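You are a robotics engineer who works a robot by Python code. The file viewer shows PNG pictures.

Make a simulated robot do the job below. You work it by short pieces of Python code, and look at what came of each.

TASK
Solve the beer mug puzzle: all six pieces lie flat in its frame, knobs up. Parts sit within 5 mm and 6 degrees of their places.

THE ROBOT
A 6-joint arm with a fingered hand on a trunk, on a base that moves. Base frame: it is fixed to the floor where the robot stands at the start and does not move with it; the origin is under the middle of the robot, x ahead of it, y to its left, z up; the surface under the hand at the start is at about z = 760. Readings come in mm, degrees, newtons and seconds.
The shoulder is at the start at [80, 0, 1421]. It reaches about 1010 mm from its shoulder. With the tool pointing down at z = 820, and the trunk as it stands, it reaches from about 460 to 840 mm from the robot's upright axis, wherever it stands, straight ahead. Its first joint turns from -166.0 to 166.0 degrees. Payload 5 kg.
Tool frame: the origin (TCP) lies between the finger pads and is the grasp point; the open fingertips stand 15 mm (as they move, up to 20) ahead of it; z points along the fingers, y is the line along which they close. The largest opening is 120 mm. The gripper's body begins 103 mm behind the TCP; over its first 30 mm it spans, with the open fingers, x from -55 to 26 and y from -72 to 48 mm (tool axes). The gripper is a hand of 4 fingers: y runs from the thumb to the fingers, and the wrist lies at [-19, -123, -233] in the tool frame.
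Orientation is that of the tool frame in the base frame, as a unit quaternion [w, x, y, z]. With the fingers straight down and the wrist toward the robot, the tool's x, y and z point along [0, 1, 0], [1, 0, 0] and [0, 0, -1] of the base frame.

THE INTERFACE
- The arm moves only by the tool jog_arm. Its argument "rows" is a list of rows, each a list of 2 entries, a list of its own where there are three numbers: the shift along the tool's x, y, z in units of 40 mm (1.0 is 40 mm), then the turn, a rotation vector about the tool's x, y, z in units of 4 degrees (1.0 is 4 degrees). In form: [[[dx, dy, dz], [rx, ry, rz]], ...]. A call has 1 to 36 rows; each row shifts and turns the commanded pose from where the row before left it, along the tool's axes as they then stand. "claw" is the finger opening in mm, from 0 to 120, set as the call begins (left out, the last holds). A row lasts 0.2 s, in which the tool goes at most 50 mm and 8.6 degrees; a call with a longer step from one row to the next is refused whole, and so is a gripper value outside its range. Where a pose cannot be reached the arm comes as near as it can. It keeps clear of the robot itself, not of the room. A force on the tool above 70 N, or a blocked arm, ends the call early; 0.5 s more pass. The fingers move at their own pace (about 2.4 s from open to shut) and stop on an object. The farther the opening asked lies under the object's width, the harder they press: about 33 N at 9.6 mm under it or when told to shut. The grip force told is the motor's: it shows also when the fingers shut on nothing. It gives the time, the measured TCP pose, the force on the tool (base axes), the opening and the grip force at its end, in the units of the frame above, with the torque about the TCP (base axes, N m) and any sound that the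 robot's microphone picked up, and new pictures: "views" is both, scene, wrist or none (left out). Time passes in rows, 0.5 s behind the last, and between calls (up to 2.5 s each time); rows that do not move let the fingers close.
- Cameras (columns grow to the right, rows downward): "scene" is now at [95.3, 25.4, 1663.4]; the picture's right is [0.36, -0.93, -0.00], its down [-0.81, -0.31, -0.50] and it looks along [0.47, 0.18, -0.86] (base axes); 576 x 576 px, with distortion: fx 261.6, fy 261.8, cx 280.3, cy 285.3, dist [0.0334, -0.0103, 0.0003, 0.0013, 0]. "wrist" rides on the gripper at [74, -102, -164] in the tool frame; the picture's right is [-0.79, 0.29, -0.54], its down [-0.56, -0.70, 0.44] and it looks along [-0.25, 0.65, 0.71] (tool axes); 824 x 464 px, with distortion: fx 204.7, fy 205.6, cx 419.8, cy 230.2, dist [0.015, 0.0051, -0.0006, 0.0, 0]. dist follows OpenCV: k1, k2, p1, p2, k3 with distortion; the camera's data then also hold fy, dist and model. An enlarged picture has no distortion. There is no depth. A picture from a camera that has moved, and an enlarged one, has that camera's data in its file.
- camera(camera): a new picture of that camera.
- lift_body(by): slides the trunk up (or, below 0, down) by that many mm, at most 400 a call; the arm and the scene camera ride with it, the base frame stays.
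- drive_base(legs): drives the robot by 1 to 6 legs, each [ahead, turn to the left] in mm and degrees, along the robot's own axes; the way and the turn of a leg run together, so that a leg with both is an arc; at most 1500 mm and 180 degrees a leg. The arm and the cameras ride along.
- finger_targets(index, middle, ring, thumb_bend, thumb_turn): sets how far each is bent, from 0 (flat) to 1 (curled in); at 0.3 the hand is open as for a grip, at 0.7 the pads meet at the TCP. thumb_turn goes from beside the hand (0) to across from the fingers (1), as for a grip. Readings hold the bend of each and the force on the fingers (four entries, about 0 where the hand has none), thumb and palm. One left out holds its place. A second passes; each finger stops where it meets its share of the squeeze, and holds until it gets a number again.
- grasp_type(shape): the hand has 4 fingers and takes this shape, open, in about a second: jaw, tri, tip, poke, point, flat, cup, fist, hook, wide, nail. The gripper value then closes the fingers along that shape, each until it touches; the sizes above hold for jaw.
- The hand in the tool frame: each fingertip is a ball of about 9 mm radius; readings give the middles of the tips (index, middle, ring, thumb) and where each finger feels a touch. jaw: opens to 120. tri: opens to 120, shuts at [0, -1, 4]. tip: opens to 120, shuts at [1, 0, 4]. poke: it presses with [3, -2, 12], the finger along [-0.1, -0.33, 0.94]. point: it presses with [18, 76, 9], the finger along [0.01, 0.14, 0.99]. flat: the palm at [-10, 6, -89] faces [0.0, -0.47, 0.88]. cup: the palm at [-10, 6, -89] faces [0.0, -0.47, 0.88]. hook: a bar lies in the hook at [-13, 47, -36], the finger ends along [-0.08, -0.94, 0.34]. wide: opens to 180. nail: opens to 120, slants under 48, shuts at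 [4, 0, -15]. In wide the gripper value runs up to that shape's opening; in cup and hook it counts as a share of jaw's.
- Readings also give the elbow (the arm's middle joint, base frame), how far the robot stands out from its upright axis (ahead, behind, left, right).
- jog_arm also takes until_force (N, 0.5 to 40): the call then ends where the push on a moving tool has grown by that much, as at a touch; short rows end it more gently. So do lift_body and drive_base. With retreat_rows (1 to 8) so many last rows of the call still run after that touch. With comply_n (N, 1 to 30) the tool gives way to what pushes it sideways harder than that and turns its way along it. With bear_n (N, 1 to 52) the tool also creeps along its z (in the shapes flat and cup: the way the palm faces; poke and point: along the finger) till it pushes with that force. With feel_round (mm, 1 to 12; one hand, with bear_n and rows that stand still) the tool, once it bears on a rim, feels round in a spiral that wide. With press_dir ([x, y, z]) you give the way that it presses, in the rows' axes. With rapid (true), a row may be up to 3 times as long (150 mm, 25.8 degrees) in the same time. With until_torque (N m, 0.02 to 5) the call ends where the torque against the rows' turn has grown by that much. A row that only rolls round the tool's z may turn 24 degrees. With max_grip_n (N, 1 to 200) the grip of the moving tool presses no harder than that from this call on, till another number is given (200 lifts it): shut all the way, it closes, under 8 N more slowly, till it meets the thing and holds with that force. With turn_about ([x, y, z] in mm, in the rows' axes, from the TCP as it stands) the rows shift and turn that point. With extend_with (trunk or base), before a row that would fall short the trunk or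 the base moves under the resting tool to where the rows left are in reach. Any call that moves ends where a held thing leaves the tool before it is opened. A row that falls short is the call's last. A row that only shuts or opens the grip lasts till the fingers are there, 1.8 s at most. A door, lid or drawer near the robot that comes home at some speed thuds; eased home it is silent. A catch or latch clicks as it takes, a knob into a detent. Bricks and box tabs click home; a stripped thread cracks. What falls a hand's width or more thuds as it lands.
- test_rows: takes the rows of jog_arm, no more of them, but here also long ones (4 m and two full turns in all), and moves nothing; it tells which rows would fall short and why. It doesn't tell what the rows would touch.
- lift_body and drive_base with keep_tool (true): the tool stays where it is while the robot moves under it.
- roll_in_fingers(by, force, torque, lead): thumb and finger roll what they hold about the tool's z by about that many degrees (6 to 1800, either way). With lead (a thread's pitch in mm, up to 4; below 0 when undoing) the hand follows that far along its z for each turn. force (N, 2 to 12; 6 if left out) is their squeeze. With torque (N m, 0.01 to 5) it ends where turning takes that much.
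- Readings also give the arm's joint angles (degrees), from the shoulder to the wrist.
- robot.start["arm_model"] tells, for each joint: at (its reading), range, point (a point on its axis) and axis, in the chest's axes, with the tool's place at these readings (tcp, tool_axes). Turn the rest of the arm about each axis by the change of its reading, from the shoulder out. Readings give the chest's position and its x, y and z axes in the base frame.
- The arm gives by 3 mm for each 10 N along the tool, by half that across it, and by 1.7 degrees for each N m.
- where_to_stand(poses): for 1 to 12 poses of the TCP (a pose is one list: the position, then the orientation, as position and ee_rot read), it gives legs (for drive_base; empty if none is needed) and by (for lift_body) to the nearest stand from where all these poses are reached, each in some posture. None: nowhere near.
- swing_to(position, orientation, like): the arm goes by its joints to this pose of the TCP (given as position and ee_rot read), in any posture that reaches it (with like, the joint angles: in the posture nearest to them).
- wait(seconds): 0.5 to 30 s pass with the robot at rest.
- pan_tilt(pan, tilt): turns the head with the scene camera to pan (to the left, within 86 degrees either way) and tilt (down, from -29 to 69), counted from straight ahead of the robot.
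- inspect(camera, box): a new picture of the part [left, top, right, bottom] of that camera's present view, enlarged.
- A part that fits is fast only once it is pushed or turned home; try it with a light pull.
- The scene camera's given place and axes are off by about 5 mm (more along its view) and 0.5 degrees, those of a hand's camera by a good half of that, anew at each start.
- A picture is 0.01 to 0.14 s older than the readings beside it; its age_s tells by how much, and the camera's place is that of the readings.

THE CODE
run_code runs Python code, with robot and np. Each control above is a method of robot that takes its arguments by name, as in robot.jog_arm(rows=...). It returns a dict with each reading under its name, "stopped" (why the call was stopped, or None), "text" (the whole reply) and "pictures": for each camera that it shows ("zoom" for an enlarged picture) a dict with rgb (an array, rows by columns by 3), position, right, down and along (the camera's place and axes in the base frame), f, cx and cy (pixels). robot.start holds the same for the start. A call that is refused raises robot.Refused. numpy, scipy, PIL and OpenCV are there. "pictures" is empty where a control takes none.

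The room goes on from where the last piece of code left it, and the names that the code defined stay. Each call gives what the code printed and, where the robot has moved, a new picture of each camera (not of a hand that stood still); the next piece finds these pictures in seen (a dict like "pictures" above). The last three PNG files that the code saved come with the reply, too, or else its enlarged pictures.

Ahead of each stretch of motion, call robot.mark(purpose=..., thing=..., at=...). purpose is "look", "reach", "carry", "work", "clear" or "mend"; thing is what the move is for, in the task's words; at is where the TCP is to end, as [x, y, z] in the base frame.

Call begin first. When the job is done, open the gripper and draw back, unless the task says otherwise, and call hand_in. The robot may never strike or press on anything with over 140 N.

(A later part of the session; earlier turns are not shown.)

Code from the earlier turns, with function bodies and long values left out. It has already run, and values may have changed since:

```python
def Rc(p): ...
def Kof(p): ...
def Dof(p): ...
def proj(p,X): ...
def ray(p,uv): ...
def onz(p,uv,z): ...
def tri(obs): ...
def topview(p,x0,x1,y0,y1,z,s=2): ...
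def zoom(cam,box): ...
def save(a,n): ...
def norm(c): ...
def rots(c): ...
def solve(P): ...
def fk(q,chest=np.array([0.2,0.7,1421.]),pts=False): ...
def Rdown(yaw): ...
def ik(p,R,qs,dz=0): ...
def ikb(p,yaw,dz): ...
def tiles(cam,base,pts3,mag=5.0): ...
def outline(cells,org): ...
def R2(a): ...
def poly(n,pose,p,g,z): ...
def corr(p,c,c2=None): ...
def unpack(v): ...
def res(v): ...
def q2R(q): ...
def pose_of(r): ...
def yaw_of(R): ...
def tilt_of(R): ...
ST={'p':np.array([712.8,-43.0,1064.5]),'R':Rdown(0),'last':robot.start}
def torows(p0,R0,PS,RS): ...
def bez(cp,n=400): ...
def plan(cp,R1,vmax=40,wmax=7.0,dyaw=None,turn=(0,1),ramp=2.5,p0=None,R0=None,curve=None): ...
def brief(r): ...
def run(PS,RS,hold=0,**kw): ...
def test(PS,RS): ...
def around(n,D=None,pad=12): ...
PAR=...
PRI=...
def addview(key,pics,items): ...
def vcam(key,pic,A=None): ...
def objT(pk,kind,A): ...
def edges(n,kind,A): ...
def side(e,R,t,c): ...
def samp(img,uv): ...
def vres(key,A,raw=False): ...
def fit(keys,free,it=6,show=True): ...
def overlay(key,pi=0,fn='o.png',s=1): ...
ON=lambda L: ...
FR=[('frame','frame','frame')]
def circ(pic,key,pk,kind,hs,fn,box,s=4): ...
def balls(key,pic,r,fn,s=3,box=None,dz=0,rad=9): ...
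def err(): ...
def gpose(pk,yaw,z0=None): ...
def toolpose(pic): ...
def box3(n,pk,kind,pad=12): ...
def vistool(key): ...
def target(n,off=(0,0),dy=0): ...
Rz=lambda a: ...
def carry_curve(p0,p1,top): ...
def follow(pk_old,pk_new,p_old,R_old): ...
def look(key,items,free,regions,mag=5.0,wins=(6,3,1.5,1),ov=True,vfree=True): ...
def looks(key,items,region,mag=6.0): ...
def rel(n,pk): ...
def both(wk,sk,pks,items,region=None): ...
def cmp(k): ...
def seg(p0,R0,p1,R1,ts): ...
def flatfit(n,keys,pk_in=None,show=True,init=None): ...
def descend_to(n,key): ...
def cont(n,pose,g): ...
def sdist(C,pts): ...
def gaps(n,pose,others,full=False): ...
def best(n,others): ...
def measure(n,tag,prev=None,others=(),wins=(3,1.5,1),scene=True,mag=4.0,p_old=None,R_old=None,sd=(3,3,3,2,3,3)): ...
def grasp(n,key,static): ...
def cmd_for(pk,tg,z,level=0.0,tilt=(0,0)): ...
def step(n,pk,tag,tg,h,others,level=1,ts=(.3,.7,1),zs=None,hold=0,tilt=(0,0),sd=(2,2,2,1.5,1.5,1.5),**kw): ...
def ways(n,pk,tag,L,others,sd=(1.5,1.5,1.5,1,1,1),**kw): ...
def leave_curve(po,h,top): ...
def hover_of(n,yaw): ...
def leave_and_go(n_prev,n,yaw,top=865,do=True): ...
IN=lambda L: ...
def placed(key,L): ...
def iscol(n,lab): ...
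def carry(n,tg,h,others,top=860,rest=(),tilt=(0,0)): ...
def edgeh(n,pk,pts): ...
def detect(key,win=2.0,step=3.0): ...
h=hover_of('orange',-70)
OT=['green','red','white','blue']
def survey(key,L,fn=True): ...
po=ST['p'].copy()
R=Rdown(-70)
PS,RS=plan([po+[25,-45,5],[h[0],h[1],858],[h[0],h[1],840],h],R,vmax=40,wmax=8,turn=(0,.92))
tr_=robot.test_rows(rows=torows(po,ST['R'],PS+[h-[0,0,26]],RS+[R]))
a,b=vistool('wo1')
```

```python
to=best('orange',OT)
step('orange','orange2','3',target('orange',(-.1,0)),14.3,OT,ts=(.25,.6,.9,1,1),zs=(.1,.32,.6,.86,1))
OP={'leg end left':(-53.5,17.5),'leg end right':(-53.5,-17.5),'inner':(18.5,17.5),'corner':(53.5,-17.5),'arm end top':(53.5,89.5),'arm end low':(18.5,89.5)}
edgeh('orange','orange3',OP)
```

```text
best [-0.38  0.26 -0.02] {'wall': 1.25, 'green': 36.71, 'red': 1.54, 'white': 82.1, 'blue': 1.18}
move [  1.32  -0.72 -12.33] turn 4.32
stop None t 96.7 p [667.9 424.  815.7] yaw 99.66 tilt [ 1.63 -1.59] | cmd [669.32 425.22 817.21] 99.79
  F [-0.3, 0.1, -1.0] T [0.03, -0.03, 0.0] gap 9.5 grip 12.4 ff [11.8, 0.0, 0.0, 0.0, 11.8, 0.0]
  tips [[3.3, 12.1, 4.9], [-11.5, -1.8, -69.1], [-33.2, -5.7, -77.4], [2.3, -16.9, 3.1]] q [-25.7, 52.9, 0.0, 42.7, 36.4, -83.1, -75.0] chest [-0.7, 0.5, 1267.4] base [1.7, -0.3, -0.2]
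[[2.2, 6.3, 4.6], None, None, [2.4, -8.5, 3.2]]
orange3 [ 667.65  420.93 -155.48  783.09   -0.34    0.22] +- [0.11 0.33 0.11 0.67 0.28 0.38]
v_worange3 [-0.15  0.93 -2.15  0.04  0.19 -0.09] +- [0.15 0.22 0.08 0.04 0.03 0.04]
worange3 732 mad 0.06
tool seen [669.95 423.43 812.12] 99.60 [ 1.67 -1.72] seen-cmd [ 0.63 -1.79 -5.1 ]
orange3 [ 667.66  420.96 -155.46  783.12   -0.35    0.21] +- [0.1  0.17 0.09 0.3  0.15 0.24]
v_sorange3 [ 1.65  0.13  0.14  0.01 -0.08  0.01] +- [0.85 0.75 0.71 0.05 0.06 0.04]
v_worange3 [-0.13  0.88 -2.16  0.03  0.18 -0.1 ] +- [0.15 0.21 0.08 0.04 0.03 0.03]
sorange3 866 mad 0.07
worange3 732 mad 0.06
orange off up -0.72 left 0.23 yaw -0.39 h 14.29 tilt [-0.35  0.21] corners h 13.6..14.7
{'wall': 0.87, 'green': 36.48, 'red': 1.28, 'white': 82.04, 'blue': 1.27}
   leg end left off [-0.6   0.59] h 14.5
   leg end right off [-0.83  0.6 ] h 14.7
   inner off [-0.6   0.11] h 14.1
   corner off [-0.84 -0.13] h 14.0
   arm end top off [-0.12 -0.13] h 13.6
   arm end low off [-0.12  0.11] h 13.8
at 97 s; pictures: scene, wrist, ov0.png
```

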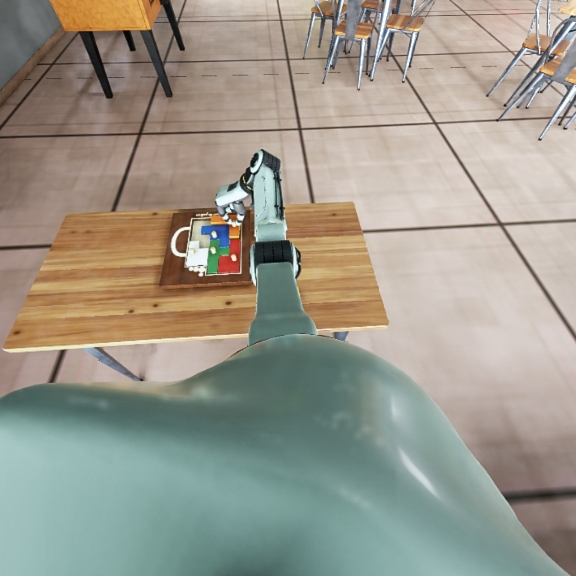

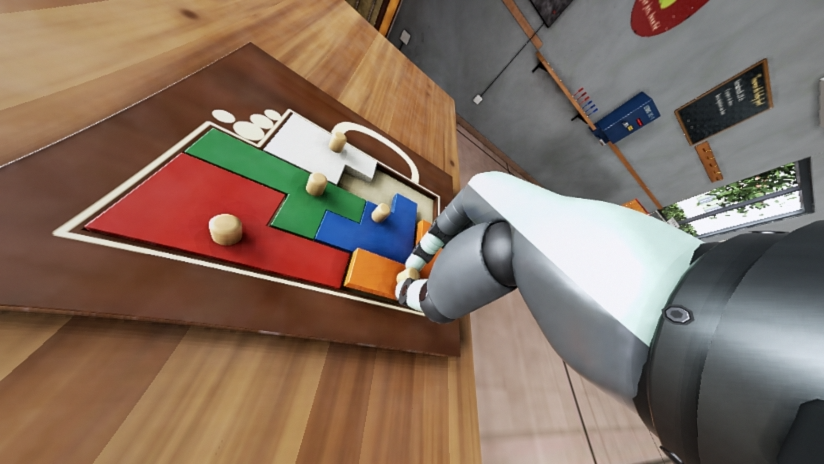

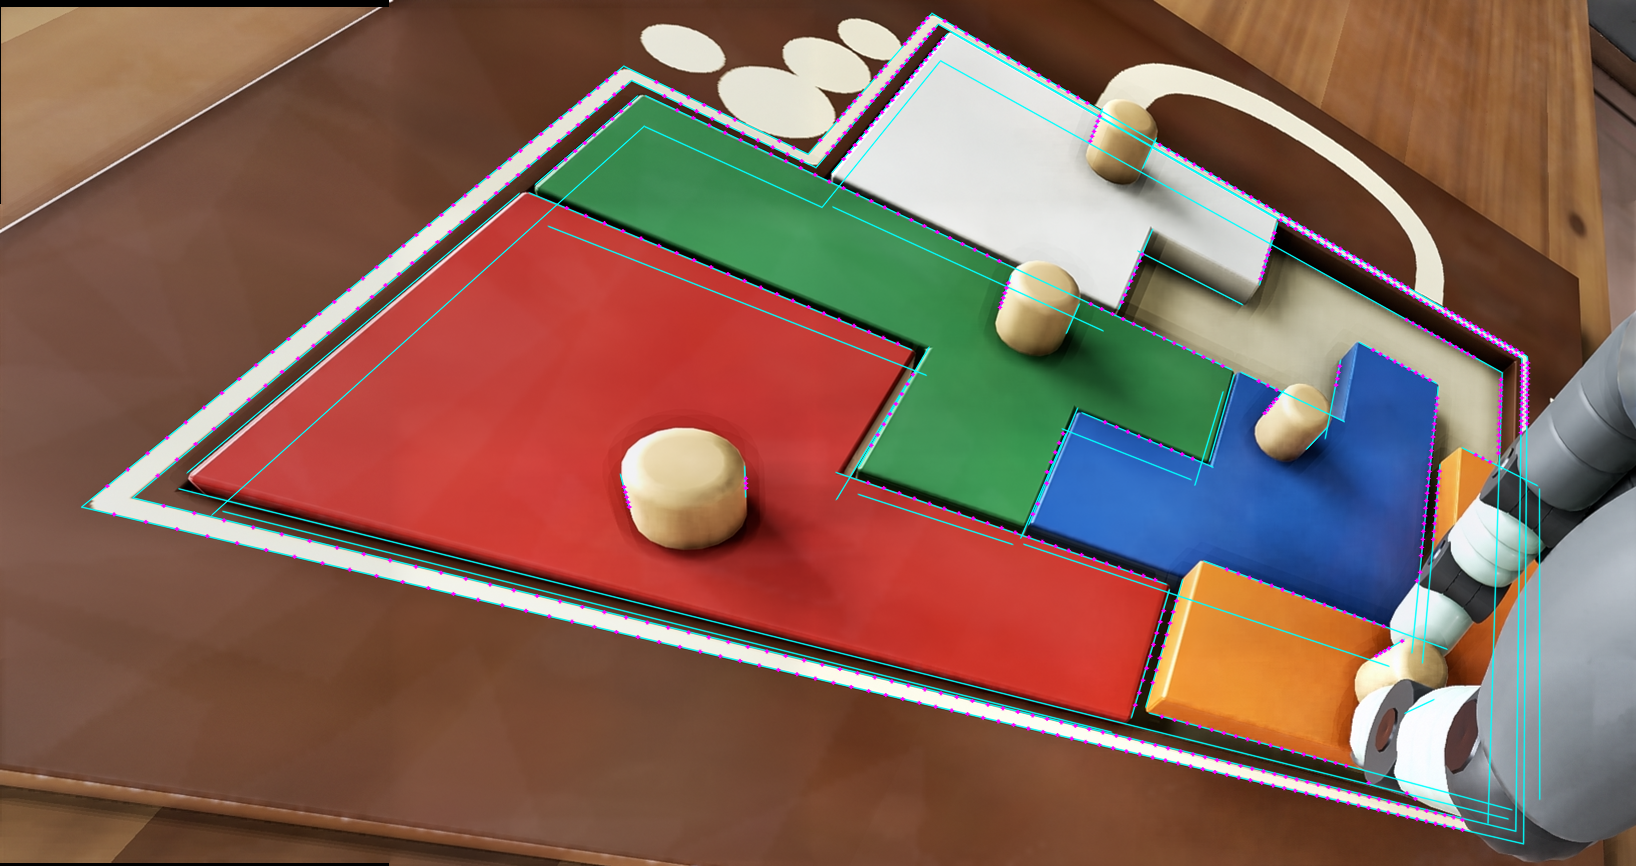

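```python
ways('orange','orange3','4',[(-.7,.3,-.3,13.2,0),(-.7,.35,-.25,11,0),(-.7,.45,-.25,8.3,0),(-.7,.45,-.25,5.3,0),(-.6,.4,-.25,2.8,0),(-.5,.3,-.25,1.6,0)],OT,until_force=4)
edgeh('orange','orange4',OP);overlay('sorange4',0,'b.png',2)
```

```text
stop None t 98.2 p [669.2 424.2 802.9] yaw 100.24 tilt [ 1.8  -2.14] | cmd [669.48 425.37 804.52] 99.93
  F [-0.3, -0.8, -0.9] T [0.03, 0.01, 0.02] gap 9.5 grip 12.0 ff [11.7, 0.0, 0.1, 0.0, 11.8, 0.0]
  tips [[3.3, 12.1, 4.9], [-11.5, -1.8, -69.1], [-33.2, -5.7, -77.4], [2.3, -16.9, 3.1]] q [-25.8, 52.9, 0.0, 40.6, 36.6, -81.3, -76.9] chest [-0.7, 0.5, 1267.4] base [1.7, -0.3, -0.2]
[[2.1, 5.8, 5.4], None, None, [2.0, -8.9, 4.4]]
orange4 [ 667.6   421.46 -154.84  770.48   -0.38    0.19] +- [0.44 0.7  0.62 0.86 0.45 0.77]
v_worange4 [-0.52  0.83 -1.43  0.07  0.12 -0.06] +- [0.19 0.21 0.09 0.04 0.03 0.04]
worange4 648 mad 0.05
tool seen [669.87 424.12 799.3 ] 100.14 [ 1.8 -2.1] seen-cmd [ 0.38 -1.26 -5.22]
orange4 [ 668.19  422.02 -155.37  770.13    0.02   -0.83] +- [0.21 0.28 0.18 0.42 0.22 0.29]
v_sorange4 [ 1.49  0.16  0.07  0.02 -0.07 -0.  ] +- [0.88 0.76 0.73 0.05 0.06 0.04]
v_worange4 [-0.47  0.78 -1.44  0.06  0.12 -0.07] +- [0.18 0.2  0.09 0.04 0.03 0.04]
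sorange4 810 mad 0.06
worange4 649 mad 0.05
orange off up 0.21 left 0.96 yaw -0.30 h 1.30 tilt [ 0.02 -0.83] corners h 0.5..2.1
orange off up 0.38 left 1.02 yaw -0.28 h 1.40 tilt [-0.04 -0.71] corners h 0.7..2.1
green off up -0.02 left 0.17 yaw 0.12
red off up -0.83 left -0.35 yaw -0.33
white off up -0.20 left 1.07 yaw 0.15
blue off up -0.77 left 0.81 yaw -0.55
{'wall': 0.19, 'green': 36.02, 'red': 2.18, 'white': 81.94, 'blue': 0.36}
   leg end left off [0.47 1.28] h 0.7
   leg end right off [0.3  1.28] h 0.9
   inner off [0.46 0.93] h 1.5
   corner off [0.29 0.77] h 2.1
   arm end top off [0.81 0.76] h 1.5
   arm end low off [0.81 0.93] h 1.1
at 98 s; pictures: scene, wrist, ov0.png, b.png
```

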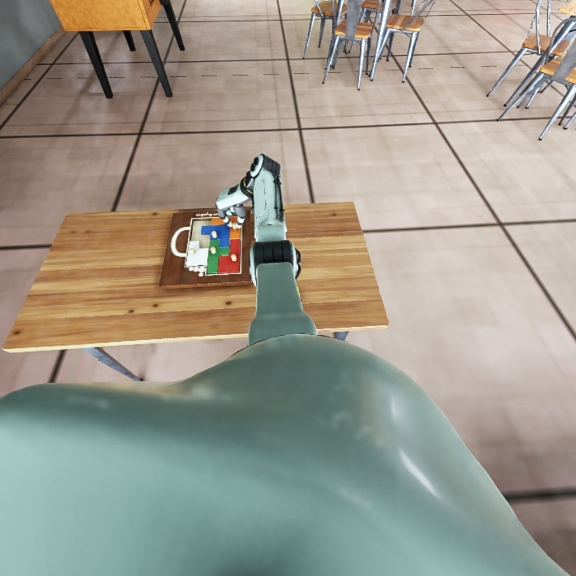

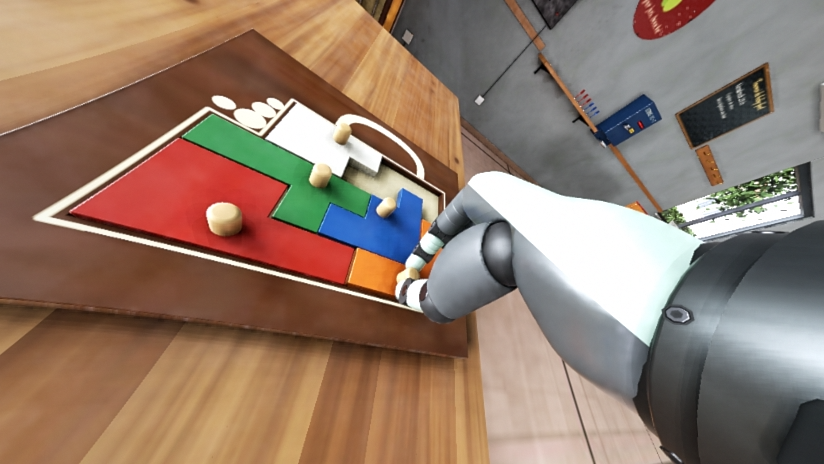

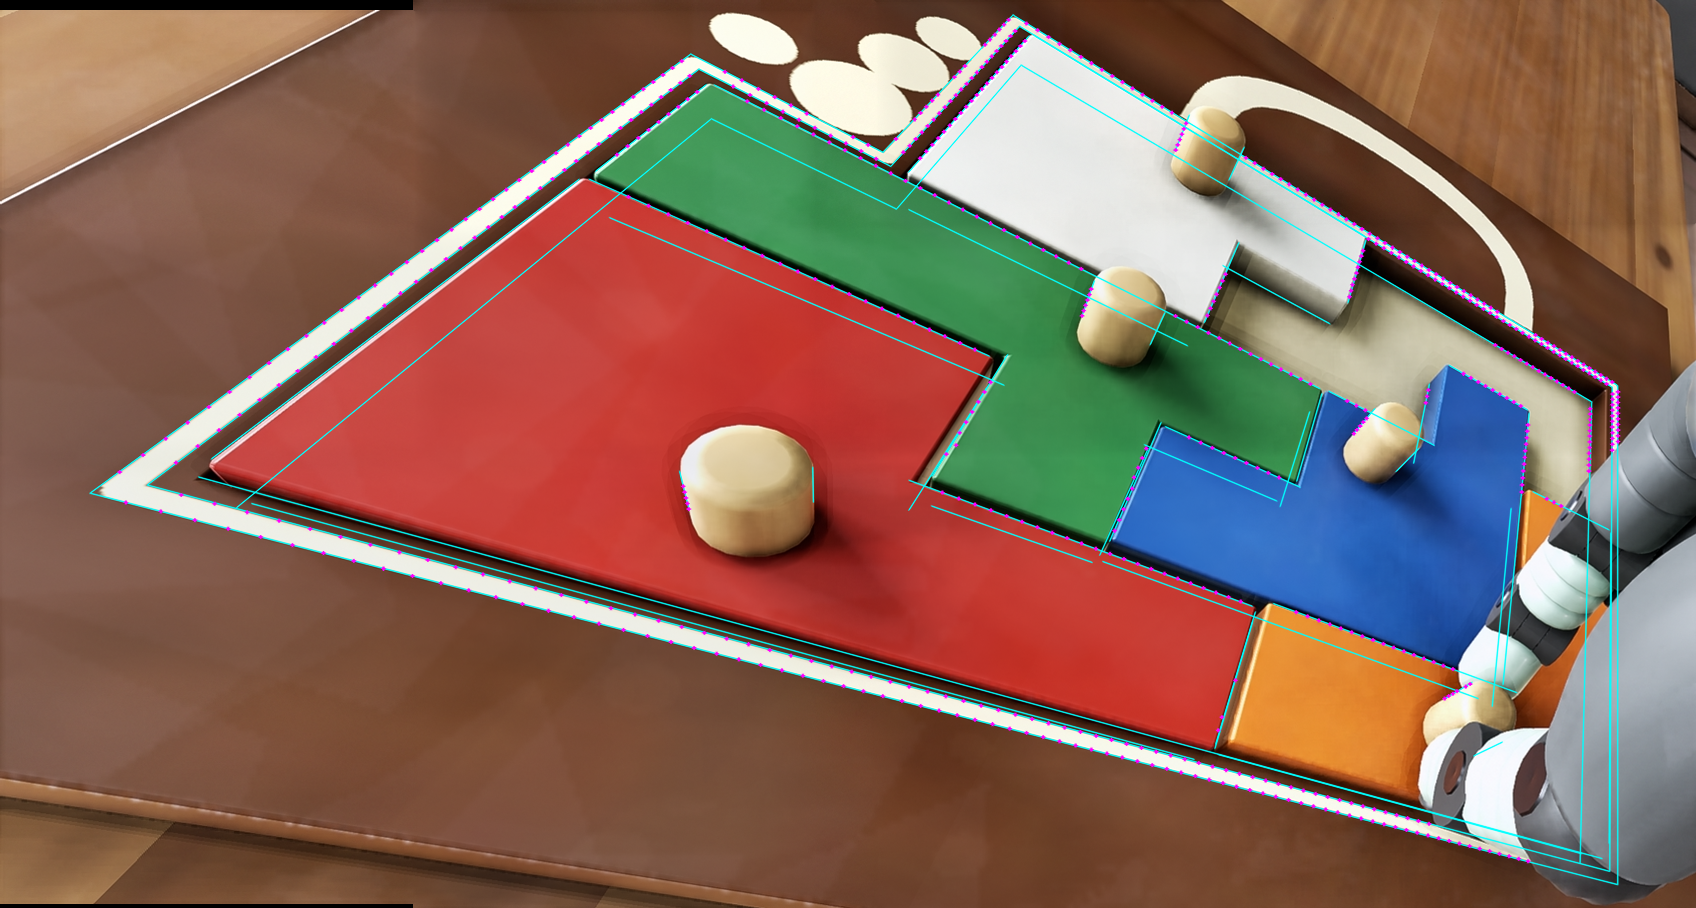

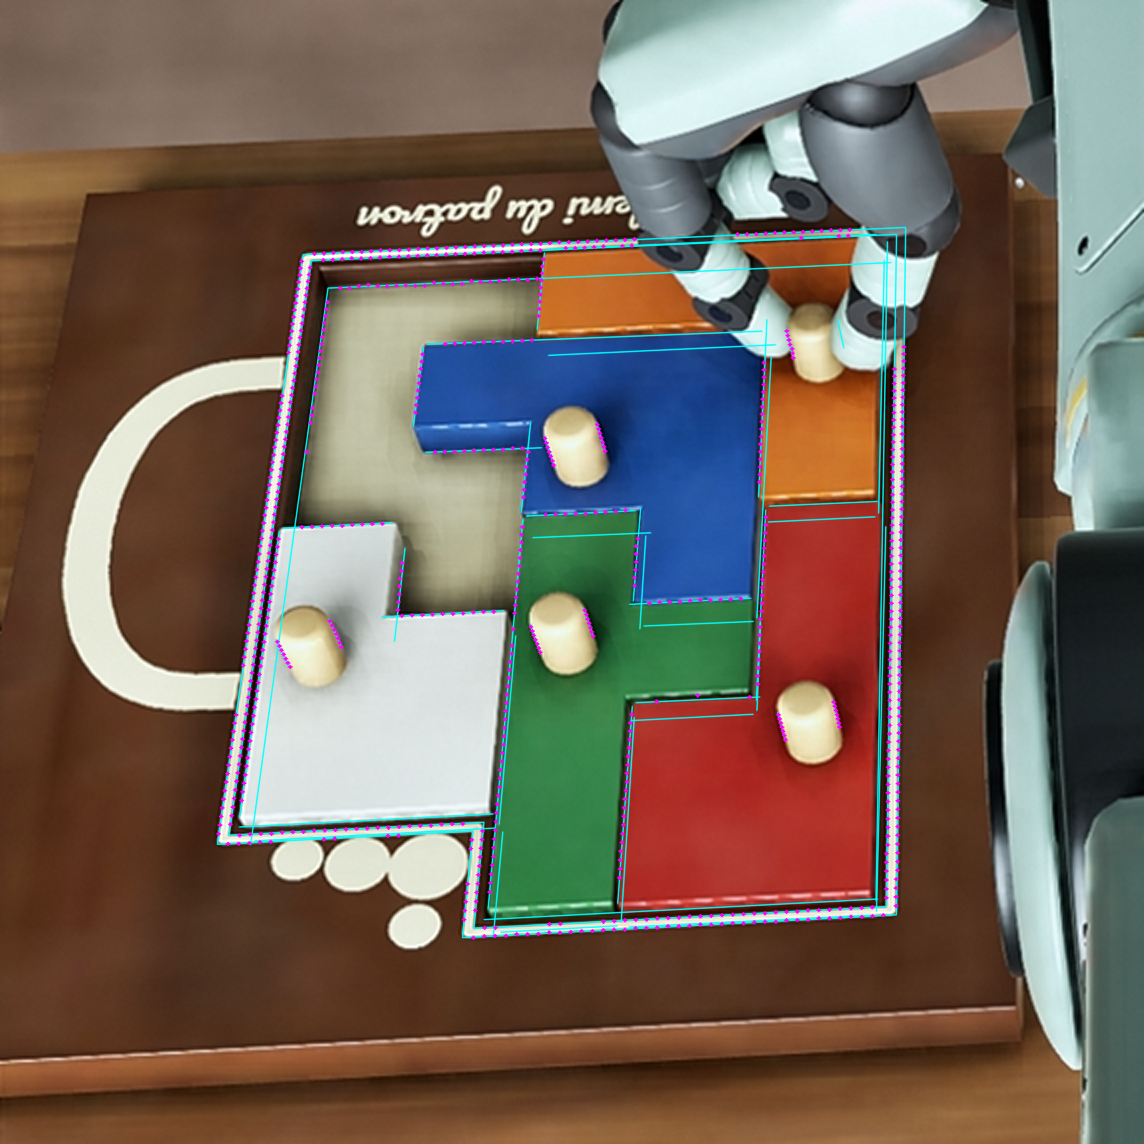

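```python
ways('orange','orange4','5',[(.5,0,-.1,1.3,0),(.6,-1.2,0,.8,0),(.6,-1.2,0,-.3,0)],OT,sd=(1,1,1,.7,.7,.7),max_grip_n=3)
flatfit('orange',['worange5','sorange5'],init=PAR['orange5']);print(gaps('orange',PAR['orange_in'],OT))
best('yellow',OT+['orange']);overlay('sorange5',0,'b.png',2)
```

```text
stop None t 99.3 p [670.2 423.  801.5] yaw 100.24 tilt [ 1.92 -2.13] | cmd [670.6  423.46 802.82] 100.21
  F [-0.2, 1.4, 0.0] T [0.02, 0.04, 0.01] gap 11.0 grip 3.5 ff [5.0, 0.0, 0.0, 0.1, 3.5, 0.1]
  tips [[1.4, 14.4, 4.9], [-11.0, -4.2, -66.5], [-32.7, -5.9, -74.9], [1.0, -17.4, 3.2]] q [-25.5, 52.9, 0.0, 40.4, 36.7, -81.2, -77.3] chest [-0.7, 0.7, 1267.4] base [1.7, -0.3, -0.2]
[[1.4, 7.5, 4.4], None, None, [2.0, -8.8, 3.2]]
orange5 [ 669.74  420.79 -155.3   768.79    0.04   -0.37] +- [0.34 0.51 0.5  0.6  0.36 0.59]
v_worange5 [-0.5   1.45 -2.19  0.04  0.09  0.02] +- [0.17 0.19 0.08 0.04 0.03 0.04]
worange5 662 mad 0.04
tool seen [671.13 422.28 797.98] 100.18 [ 1.8  -2.11] seen-cmd [ 0.53 -1.18 -4.85]
orange5 [ 669.91  420.66 -155.34  769.21    0.02   -0.76] +- [0.2  0.26 0.18 0.38 0.21 0.27]
v_sorange5 [ 1.15  0.42  0.33  0.04 -0.06  0.01] +- [0.87 0.76 0.72 0.05 0.06 0.04]
v_worange5 [-0.46  1.44 -2.2   0.03  0.09  0.02] +- [0.17 0.19 0.08 0.04 0.03 0.04]
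sorange5 838 mad 0.07
worange5 663 mad 0.04
orange off up 1.19 left -0.99 yaw -0.27 h 0.37 tilt [ 0.02 -0.76] corners h -0.4..1.1
orange off up 1.14 left -1.01 yaw -0.27 h 0.41 tilt [ 0.02 -0.74] corners h -0.3..1.1
green off up -0.04 left 0.14 yaw 0.08
red off up -0.54 left -0.38 yaw -0.32
white off up -0.22 left 1.05 yaw 0.16
blue off up -0.81 left 0.80 yaw -0.53
{'wall': -0.57, 'green': 38.04, 'red': 2.67, 'white': 84.08, 'blue': 2.39}
orange off up 1.15 left -0.82 yaw -0.13
    worange5f [(('t', 2), 3, -0.02), (('t', 4), 16, -0.01), (('k', 1), 6, 0.15)]
    sorange5f [(('t', 1), 21, 0.56), (('t', 2), 9, 0.02), (('t', 4), 17, -0.2), (('k', 1), 7, -0.27)]
{'wall': -0.35, 'green': 37.99, 'red': 2.64, 'white': 84.02, 'blue': 2.17}
best [-0.14  0.31 -0.19] {'wall': 0.51, 'green': 1.27, 'red': 53.05, 'white': 0.75, 'blue': 0.53, 'orange': 2.07}
at 99 s; pictures: scene, wrist, ov0.png, b.png
```

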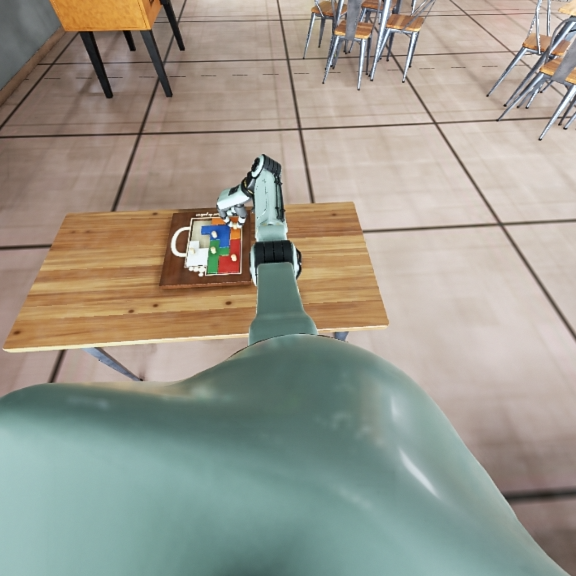

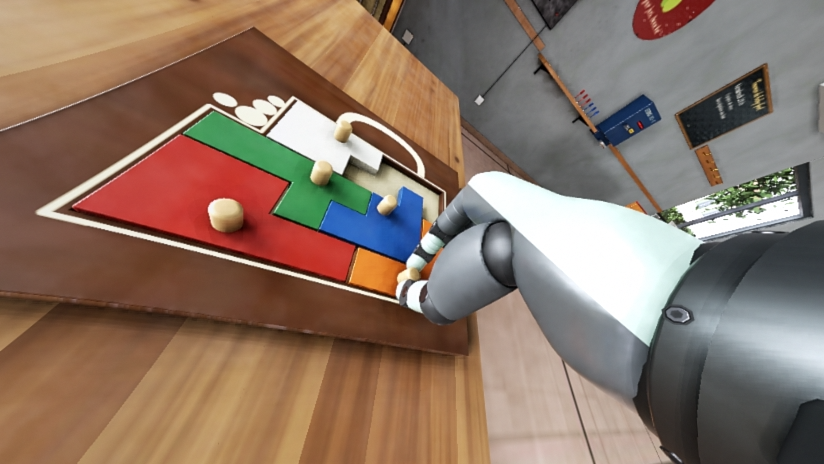

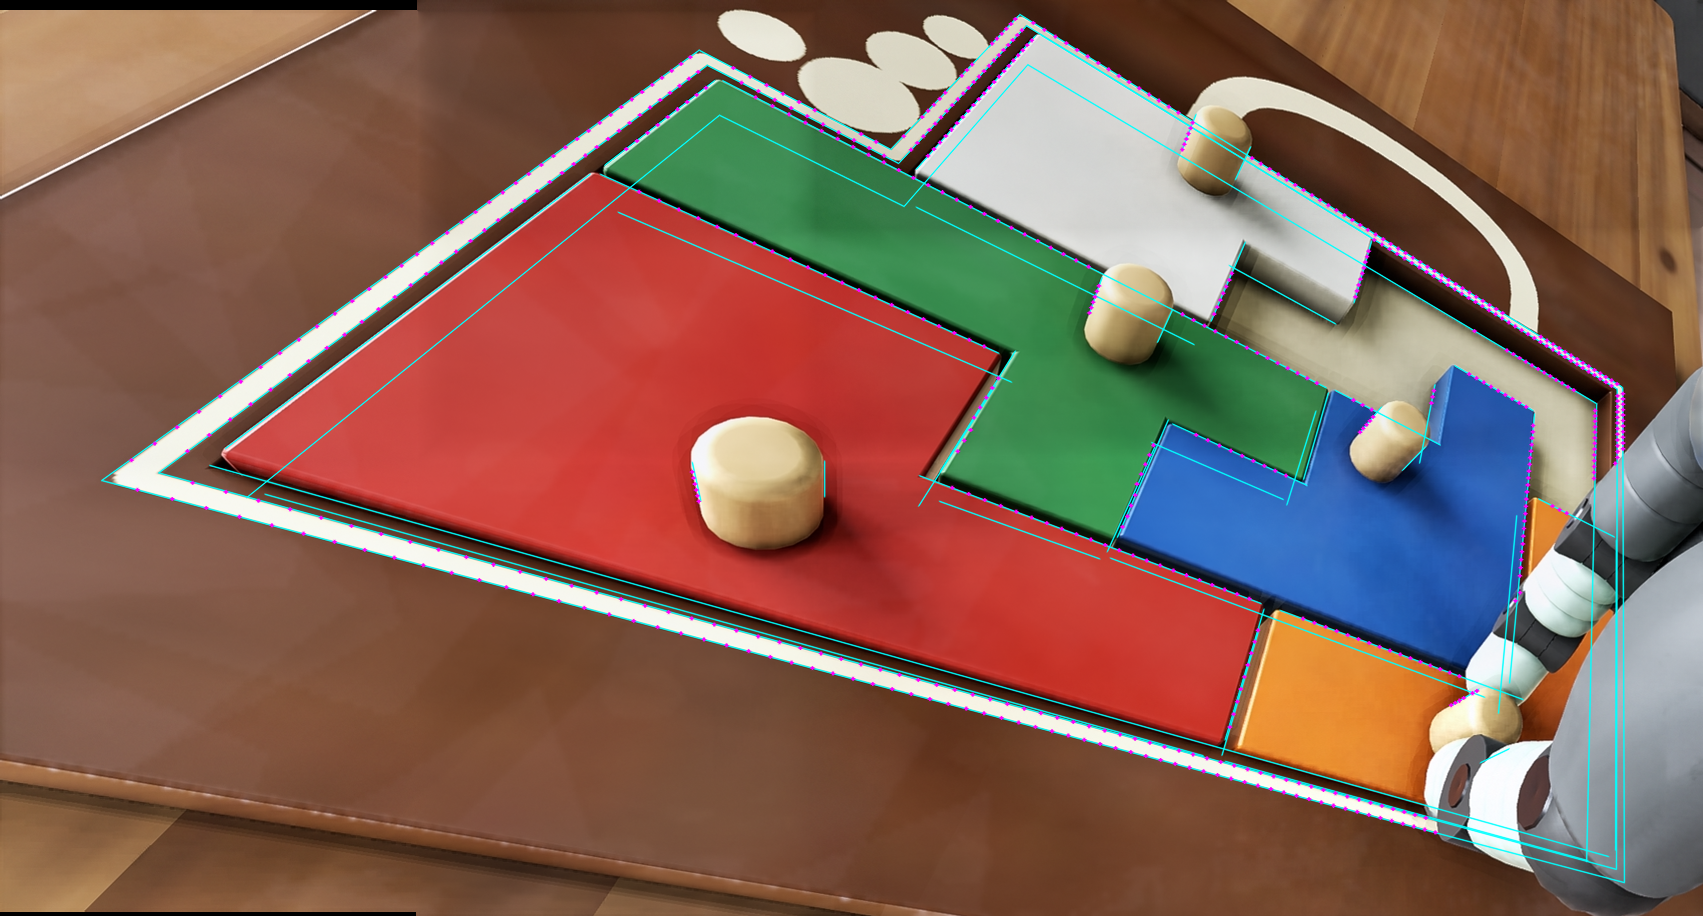

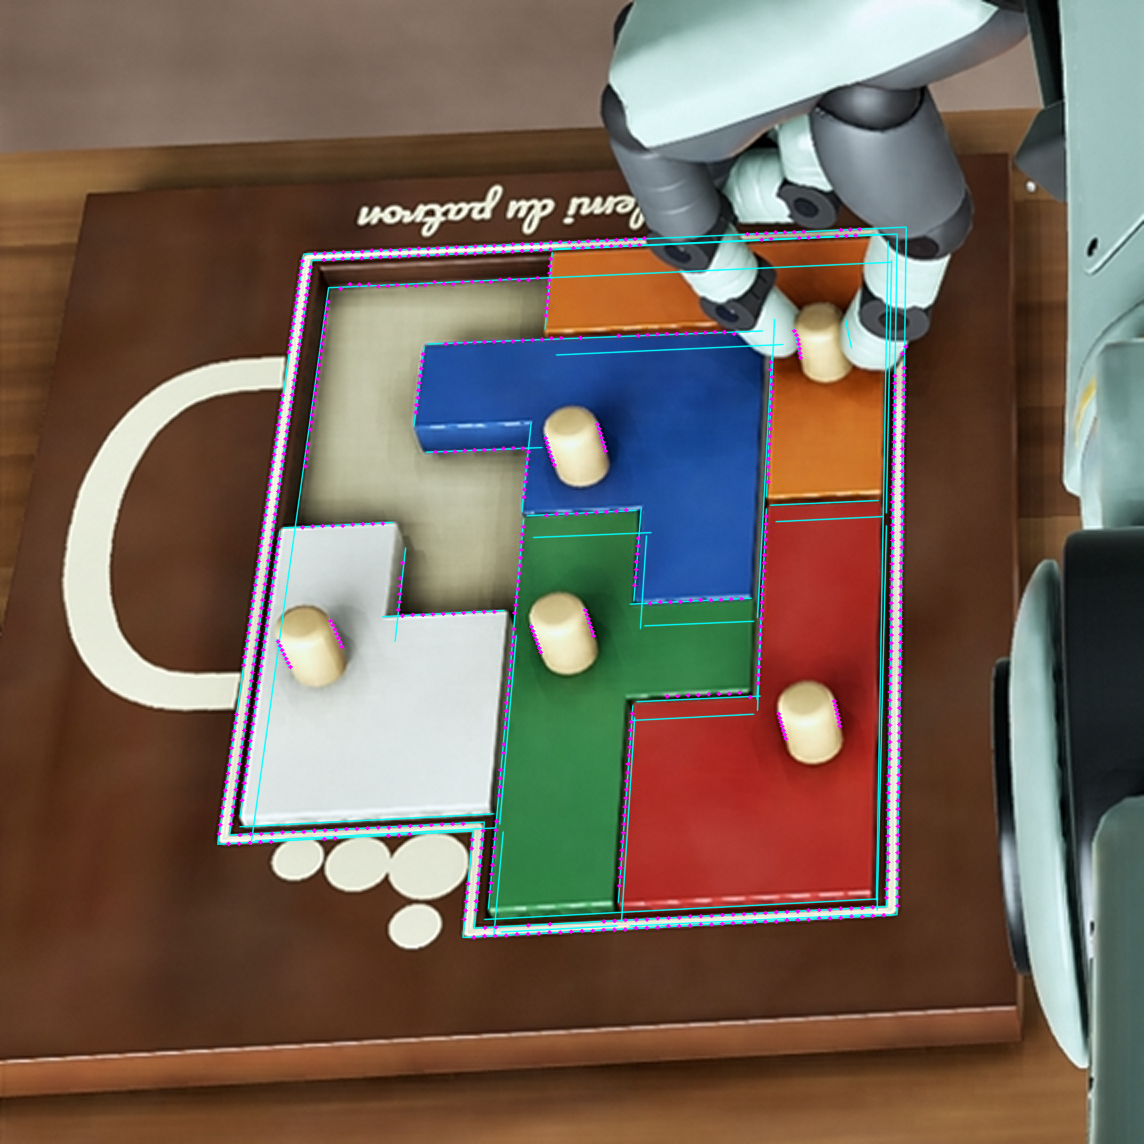

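```python
r=leave_and_go('orange','yellow',74,top=858);print(r['elbow'])
OT=['green','red','white','blue','orange']
look('wy1',ON(['yellow'])+FR+IN(OT),[],[[box3('yellow','yellow','table')],[box3('frame','frame','frame')]],4.0,wins=(4,2,1),ov=False);overlay('wy1',0,'c.png')
old=placed('sy1',OT)
a,b=vistool('wy1');print('knob in tool',b.T@(np.r_[PAR['yellow'][:2],PAR['zt'][0]+12]-a))
```

```text
[[  0.     0.     6.41]
 [ -0.06  -0.09  25.55]
 [-12.18 -18.34  44.82]
 [-33.13 -49.89  49.59]]
stop None t 101.0 p [671.1 422.4 801.5] yaw 100.13 tilt [ 1.8  -2.14] | cmd [670.6  423.46 802.82] 100.21
  F [0.9, 0.1, 0.2] T [0.02, 0.03, 0.01] gap 32.6 grip 0.1 ff [0.1, 0.1, 0.0, 0.1, 0.0, 0.0]
  tips [[1.1, 24.6, 5.0], [-10.8, -6.0, -57.7], [-32.4, -8.6, -66.3], [0.6, -26.0, 3.8]] q [-25.5, 52.9, 0.0, 40.3, 36.7, -81.2, -77.3] chest [-0.8, 0.5, 1267.4] base [1.7, -0.3, -0.2]
stop None t 103.9 p [508.3 177.4 816. ] yaw 74.13 tilt [0.24 0.08] | cmd [507.86 178.36 817.43] 74.00
  F [0.1, -0.1, -0.3] T [0.01, -0.02, 0.0] gap 32.7 grip 0.0 ff [0.1, 0.0, 0.0, 0.1, 0.0, 0.1]
  tips [[1.1, 24.6, 5.0], [-11.3, -5.0, -56.0], [-32.4, -8.6, -66.3], [0.5, -26.2, 2.6]] q [-7.3, 11.9, 0.0, 114.9, 35.5, -106.8, -50.1] chest [-0.8, 0.4, 1267.4] base [1.7, -0.3, -0.2]
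[203.5, 15.9, 876.1]
v_wy1 [ 1.34  1.43 -0.17  0.04  0.02 -0.03] +- [0.14 0.18 0.12 0.03 0.03 0.02]
wy1 726 mad 0.07
tool seen [509.93 176.78 812.01] 74.12 [0.09 0.19] seen-cmd [ 2.07 -1.58 -5.43]
green off up -0.07 left 0.11 yaw 0.09
red off up 0.37 left -0.25 yaw -0.50
white off up -0.20 left 1.05 yaw 0.18
blue off up -0.80 left 0.78 yaw -0.55
orange off up 1.71 left -0.82 yaw -0.12
knob in tool [ 0.44 -2.65 43.07]
at 104 s; pictures: scene, wrist, c.png, a.png
```

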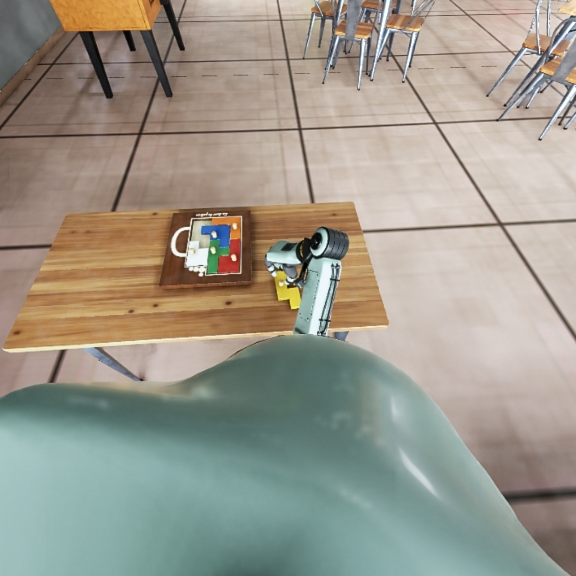

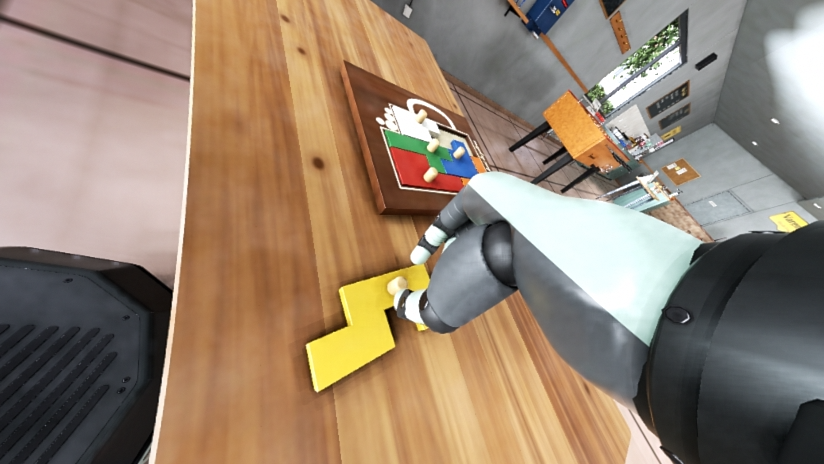

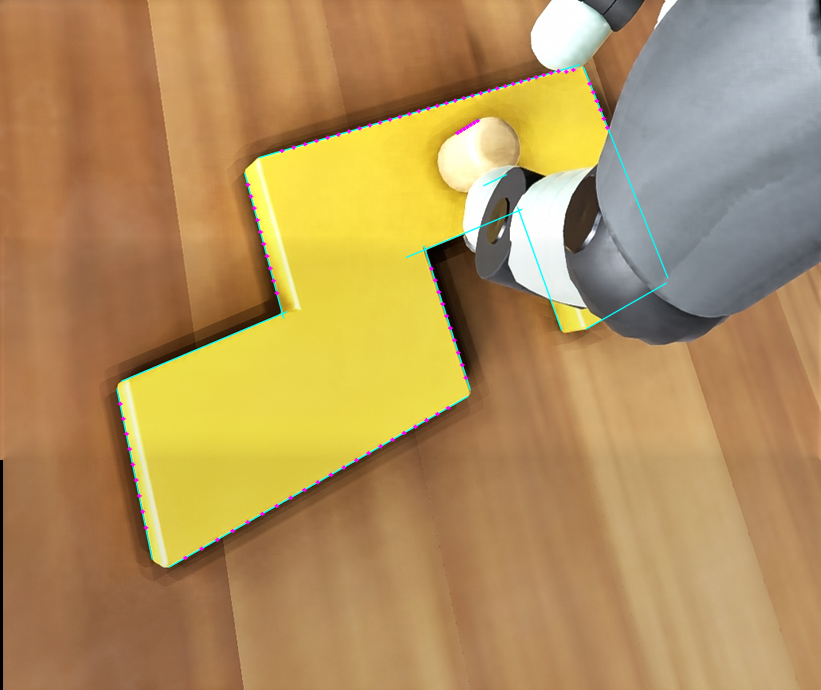

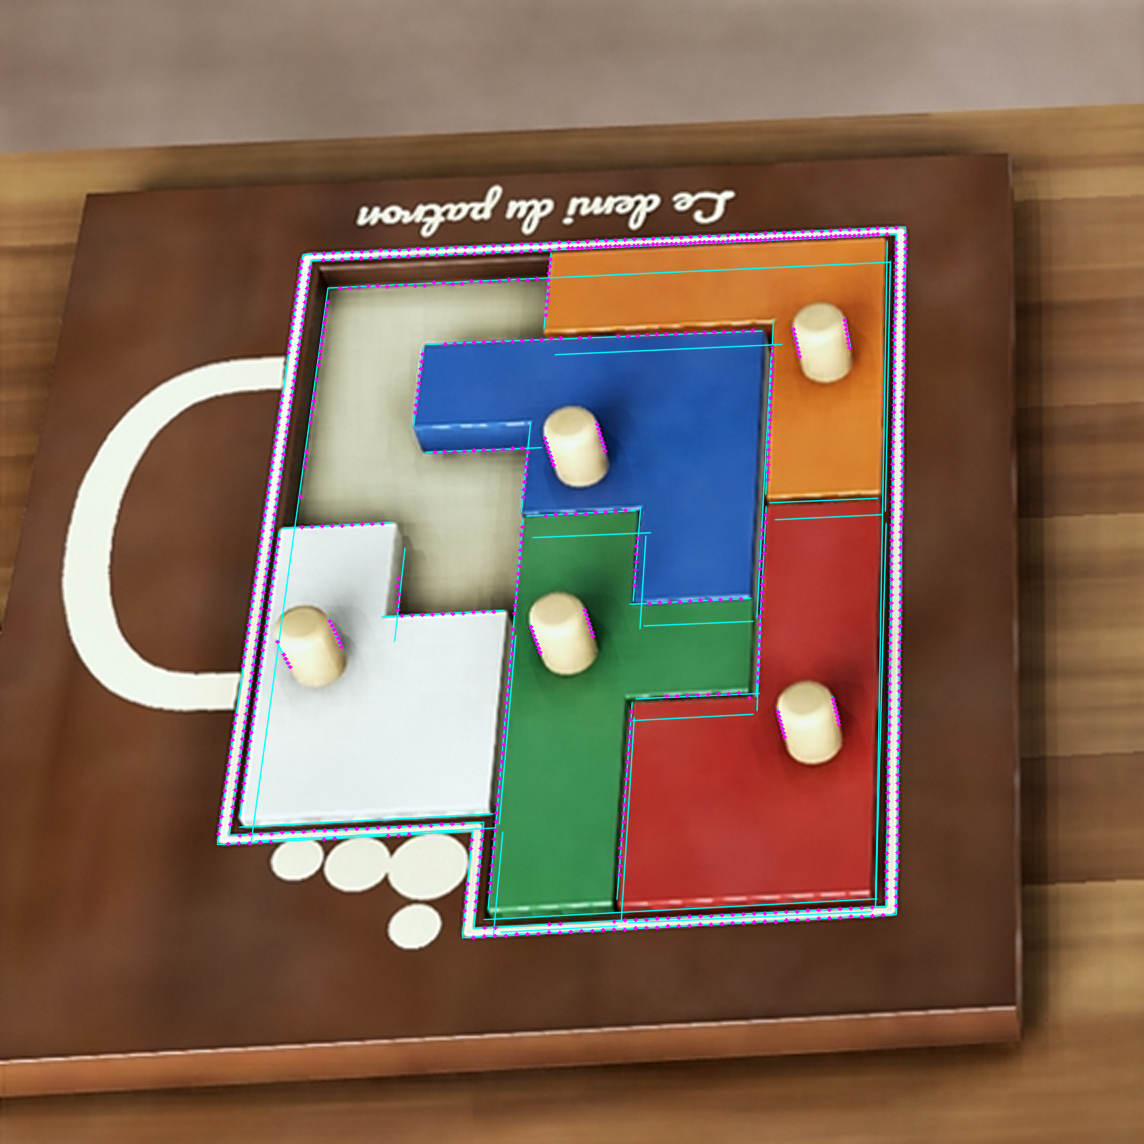

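```python
for m in old:PAR[m+'_in']=old[m].copy()
grasp('yellow','wy1',(FR,[box3('frame','frame','frame')]))
```

```text
shift [  0.28  -0.74 -25.07]
stop None t 105.2 p [508.5 175.7 791.4] yaw 74.13 tilt [ 0.11 -0.02] | cmd [508.14 177.62 792.36] 74.00
  F [0.4, -0.2, 1.1] T [0.03, -0.03, 0.0] gap 32.7 grip 0.1 ff [0.0, 0.0, 0.1, 0.0, 0.0, 0.1]
  tips [[1.1, 24.6, 5.0], [-11.3, -5.0, -56.0], [-32.4, -8.6, -66.3], [0.5, -26.2, 2.6]] q [-7.1, 10.2, 0.0, 112.6, 34.9, -103.6, -52.6] chest [-0.9, 0.3, 1267.4] base [1.7, -0.3, -0.2]
stop None t 106.9 p [508.6 175.9 791.2] yaw 74.13 tilt [ 0.11 -0.02] | cmd [508.14 177.62 792.36] 74.00
  F [0.8, -0.4, 0.3] T [0.02, -0.01, 0.03] gap 13.9 grip 11.9 ff [10.0, 0.2, 0.1, 0.0, 10.0, 0.0]
  tips [[2.3, 14.0, 5.0], [-11.1, -5.3, -61.8], [-32.4, -8.7, -71.2], [-0.3, -16.3, 3.0]] q [-7.1, 10.2, 0.0, 112.6, 34.9, -103.6, -52.6] chest [-0.8, 0.4, 1267.4] base [1.7, -0.3, -0.2]
[[2.6, 6.4, 3.8], None, None, [0.6, -8.8, 4.1]]
yellow_t [508.8  174.69  32.42] +- [0.3  0.25 0.12]
v_wyellowg [0.28 1.07 1.14 0.12 0.12 0.02] +- [0.36 0.3  0.31 0.04 0.05 0.05]
wyellowg 482 mad 0.05
tool seen [510.03 176.26 786.94] 74.08 [0.15 0.18] seen-cmd [ 1.89 -1.36 -5.42]
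[508.65 174.41  30.01] knob in tool [ 0.69 -1.88 18.  ]
at 107 s; pictures: scene, wrist, a.png
```

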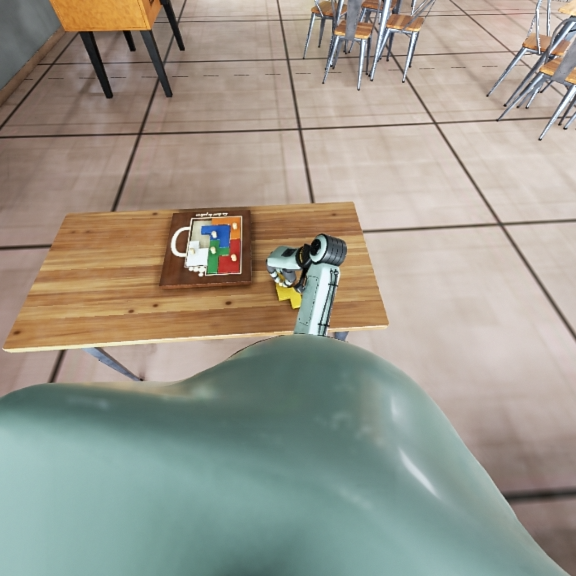

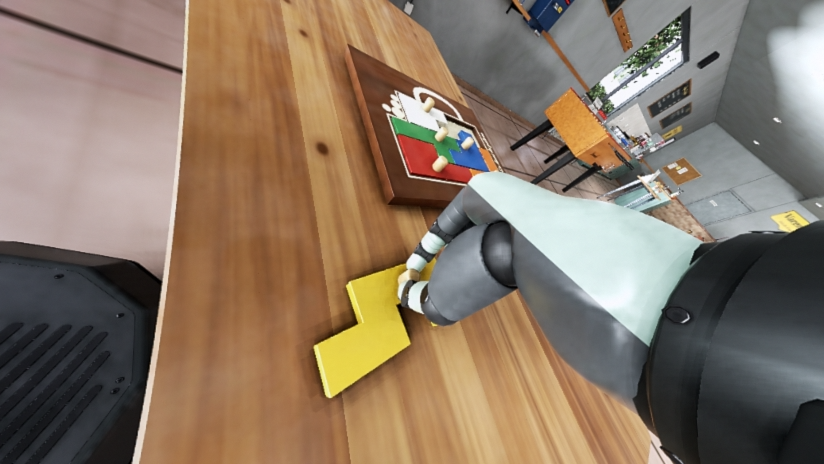

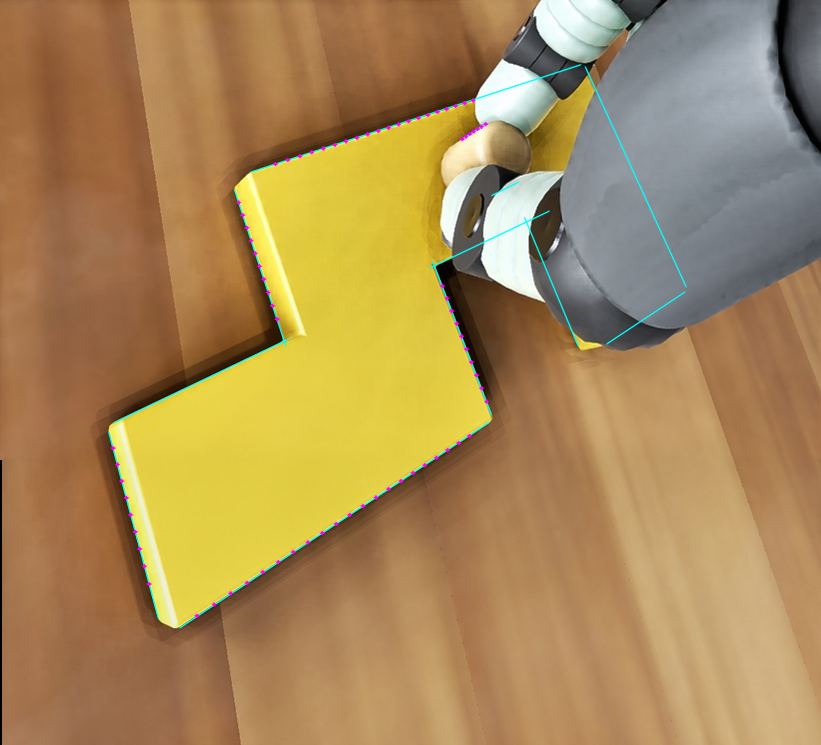

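```python
EOFF=np.array([1.5,-1.5,0])
carry('yellow',target('yellow',(0,1.0)),25,OT,top=866)
```

```text
rows 16 turn -7.5 least room to a knob 10.6
stop None t 110.6 p [606.4 555.2 827.3] yaw 66.82 tilt [0.05 0.22] | cmd [606.82 555.35 829.26] 66.51
  F [0.5, 0.3, -1.2] T [0.01, -0.04, 0.03] gap 13.2 grip 11.5 ff [10.2, 0.0, 0.0, 0.0, 10.1, 0.0]
  tips [[2.3, 14.0, 5.0], [-11.2, -3.3, -69.2], [-33.4, -5.3, -77.6], [-0.3, -16.3, 3.0]] q [-41.0, 46.1, 0.0, 58.7, 16.2, -71.4, -26.4] chest [-0.9, 0.6, 1267.4] base [1.7, -0.3, -0.2]
[[1.6, 6.9, 5.2], None, None, [-0.2, -8.9, 3.6]]
yellow2 [606.32 551.78  25.46 793.58  -0.76   0.47] +- [0.17 0.15 0.17 0.57 0.69 0.73]
v_wyellow2 [-0.34 -0.41 -0.82 -0.13  0.01 -0.2 ] +- [0.22 0.28 0.22 0.08 0.05 0.05]
wyellow2 489 mad 0.06
tool seen [607.77 553.41 824.28] 66.96 [-0.16  0.17] seen-cmd [ 0.95 -1.95 -4.98]
yellow2 [606.36 551.73  25.41 793.66  -0.79   0.45] +- [0.12 0.1  0.1  0.28 0.27 0.31]
v_syellow2 [ 0.69 -0.63  0.17 -0.04 -0.03  0.03] +- [1.02 0.99 0.69 0.06 0.06 0.05]
v_wyellow2 [-0.28 -0.32 -0.88 -0.11  0.01 -0.17] +- [0.2  0.27 0.21 0.08 0.05 0.05]
syellow2 476 mad 0.06
wyellow2 487 mad 0.06
yellow off up -1.20 left 0.66 yaw 0.49 h 24.83 tilt [-0.79  0.45] corners h 24.0..26.5
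at 111 s; pictures: scene, wrist, ov0.png, b.png
```

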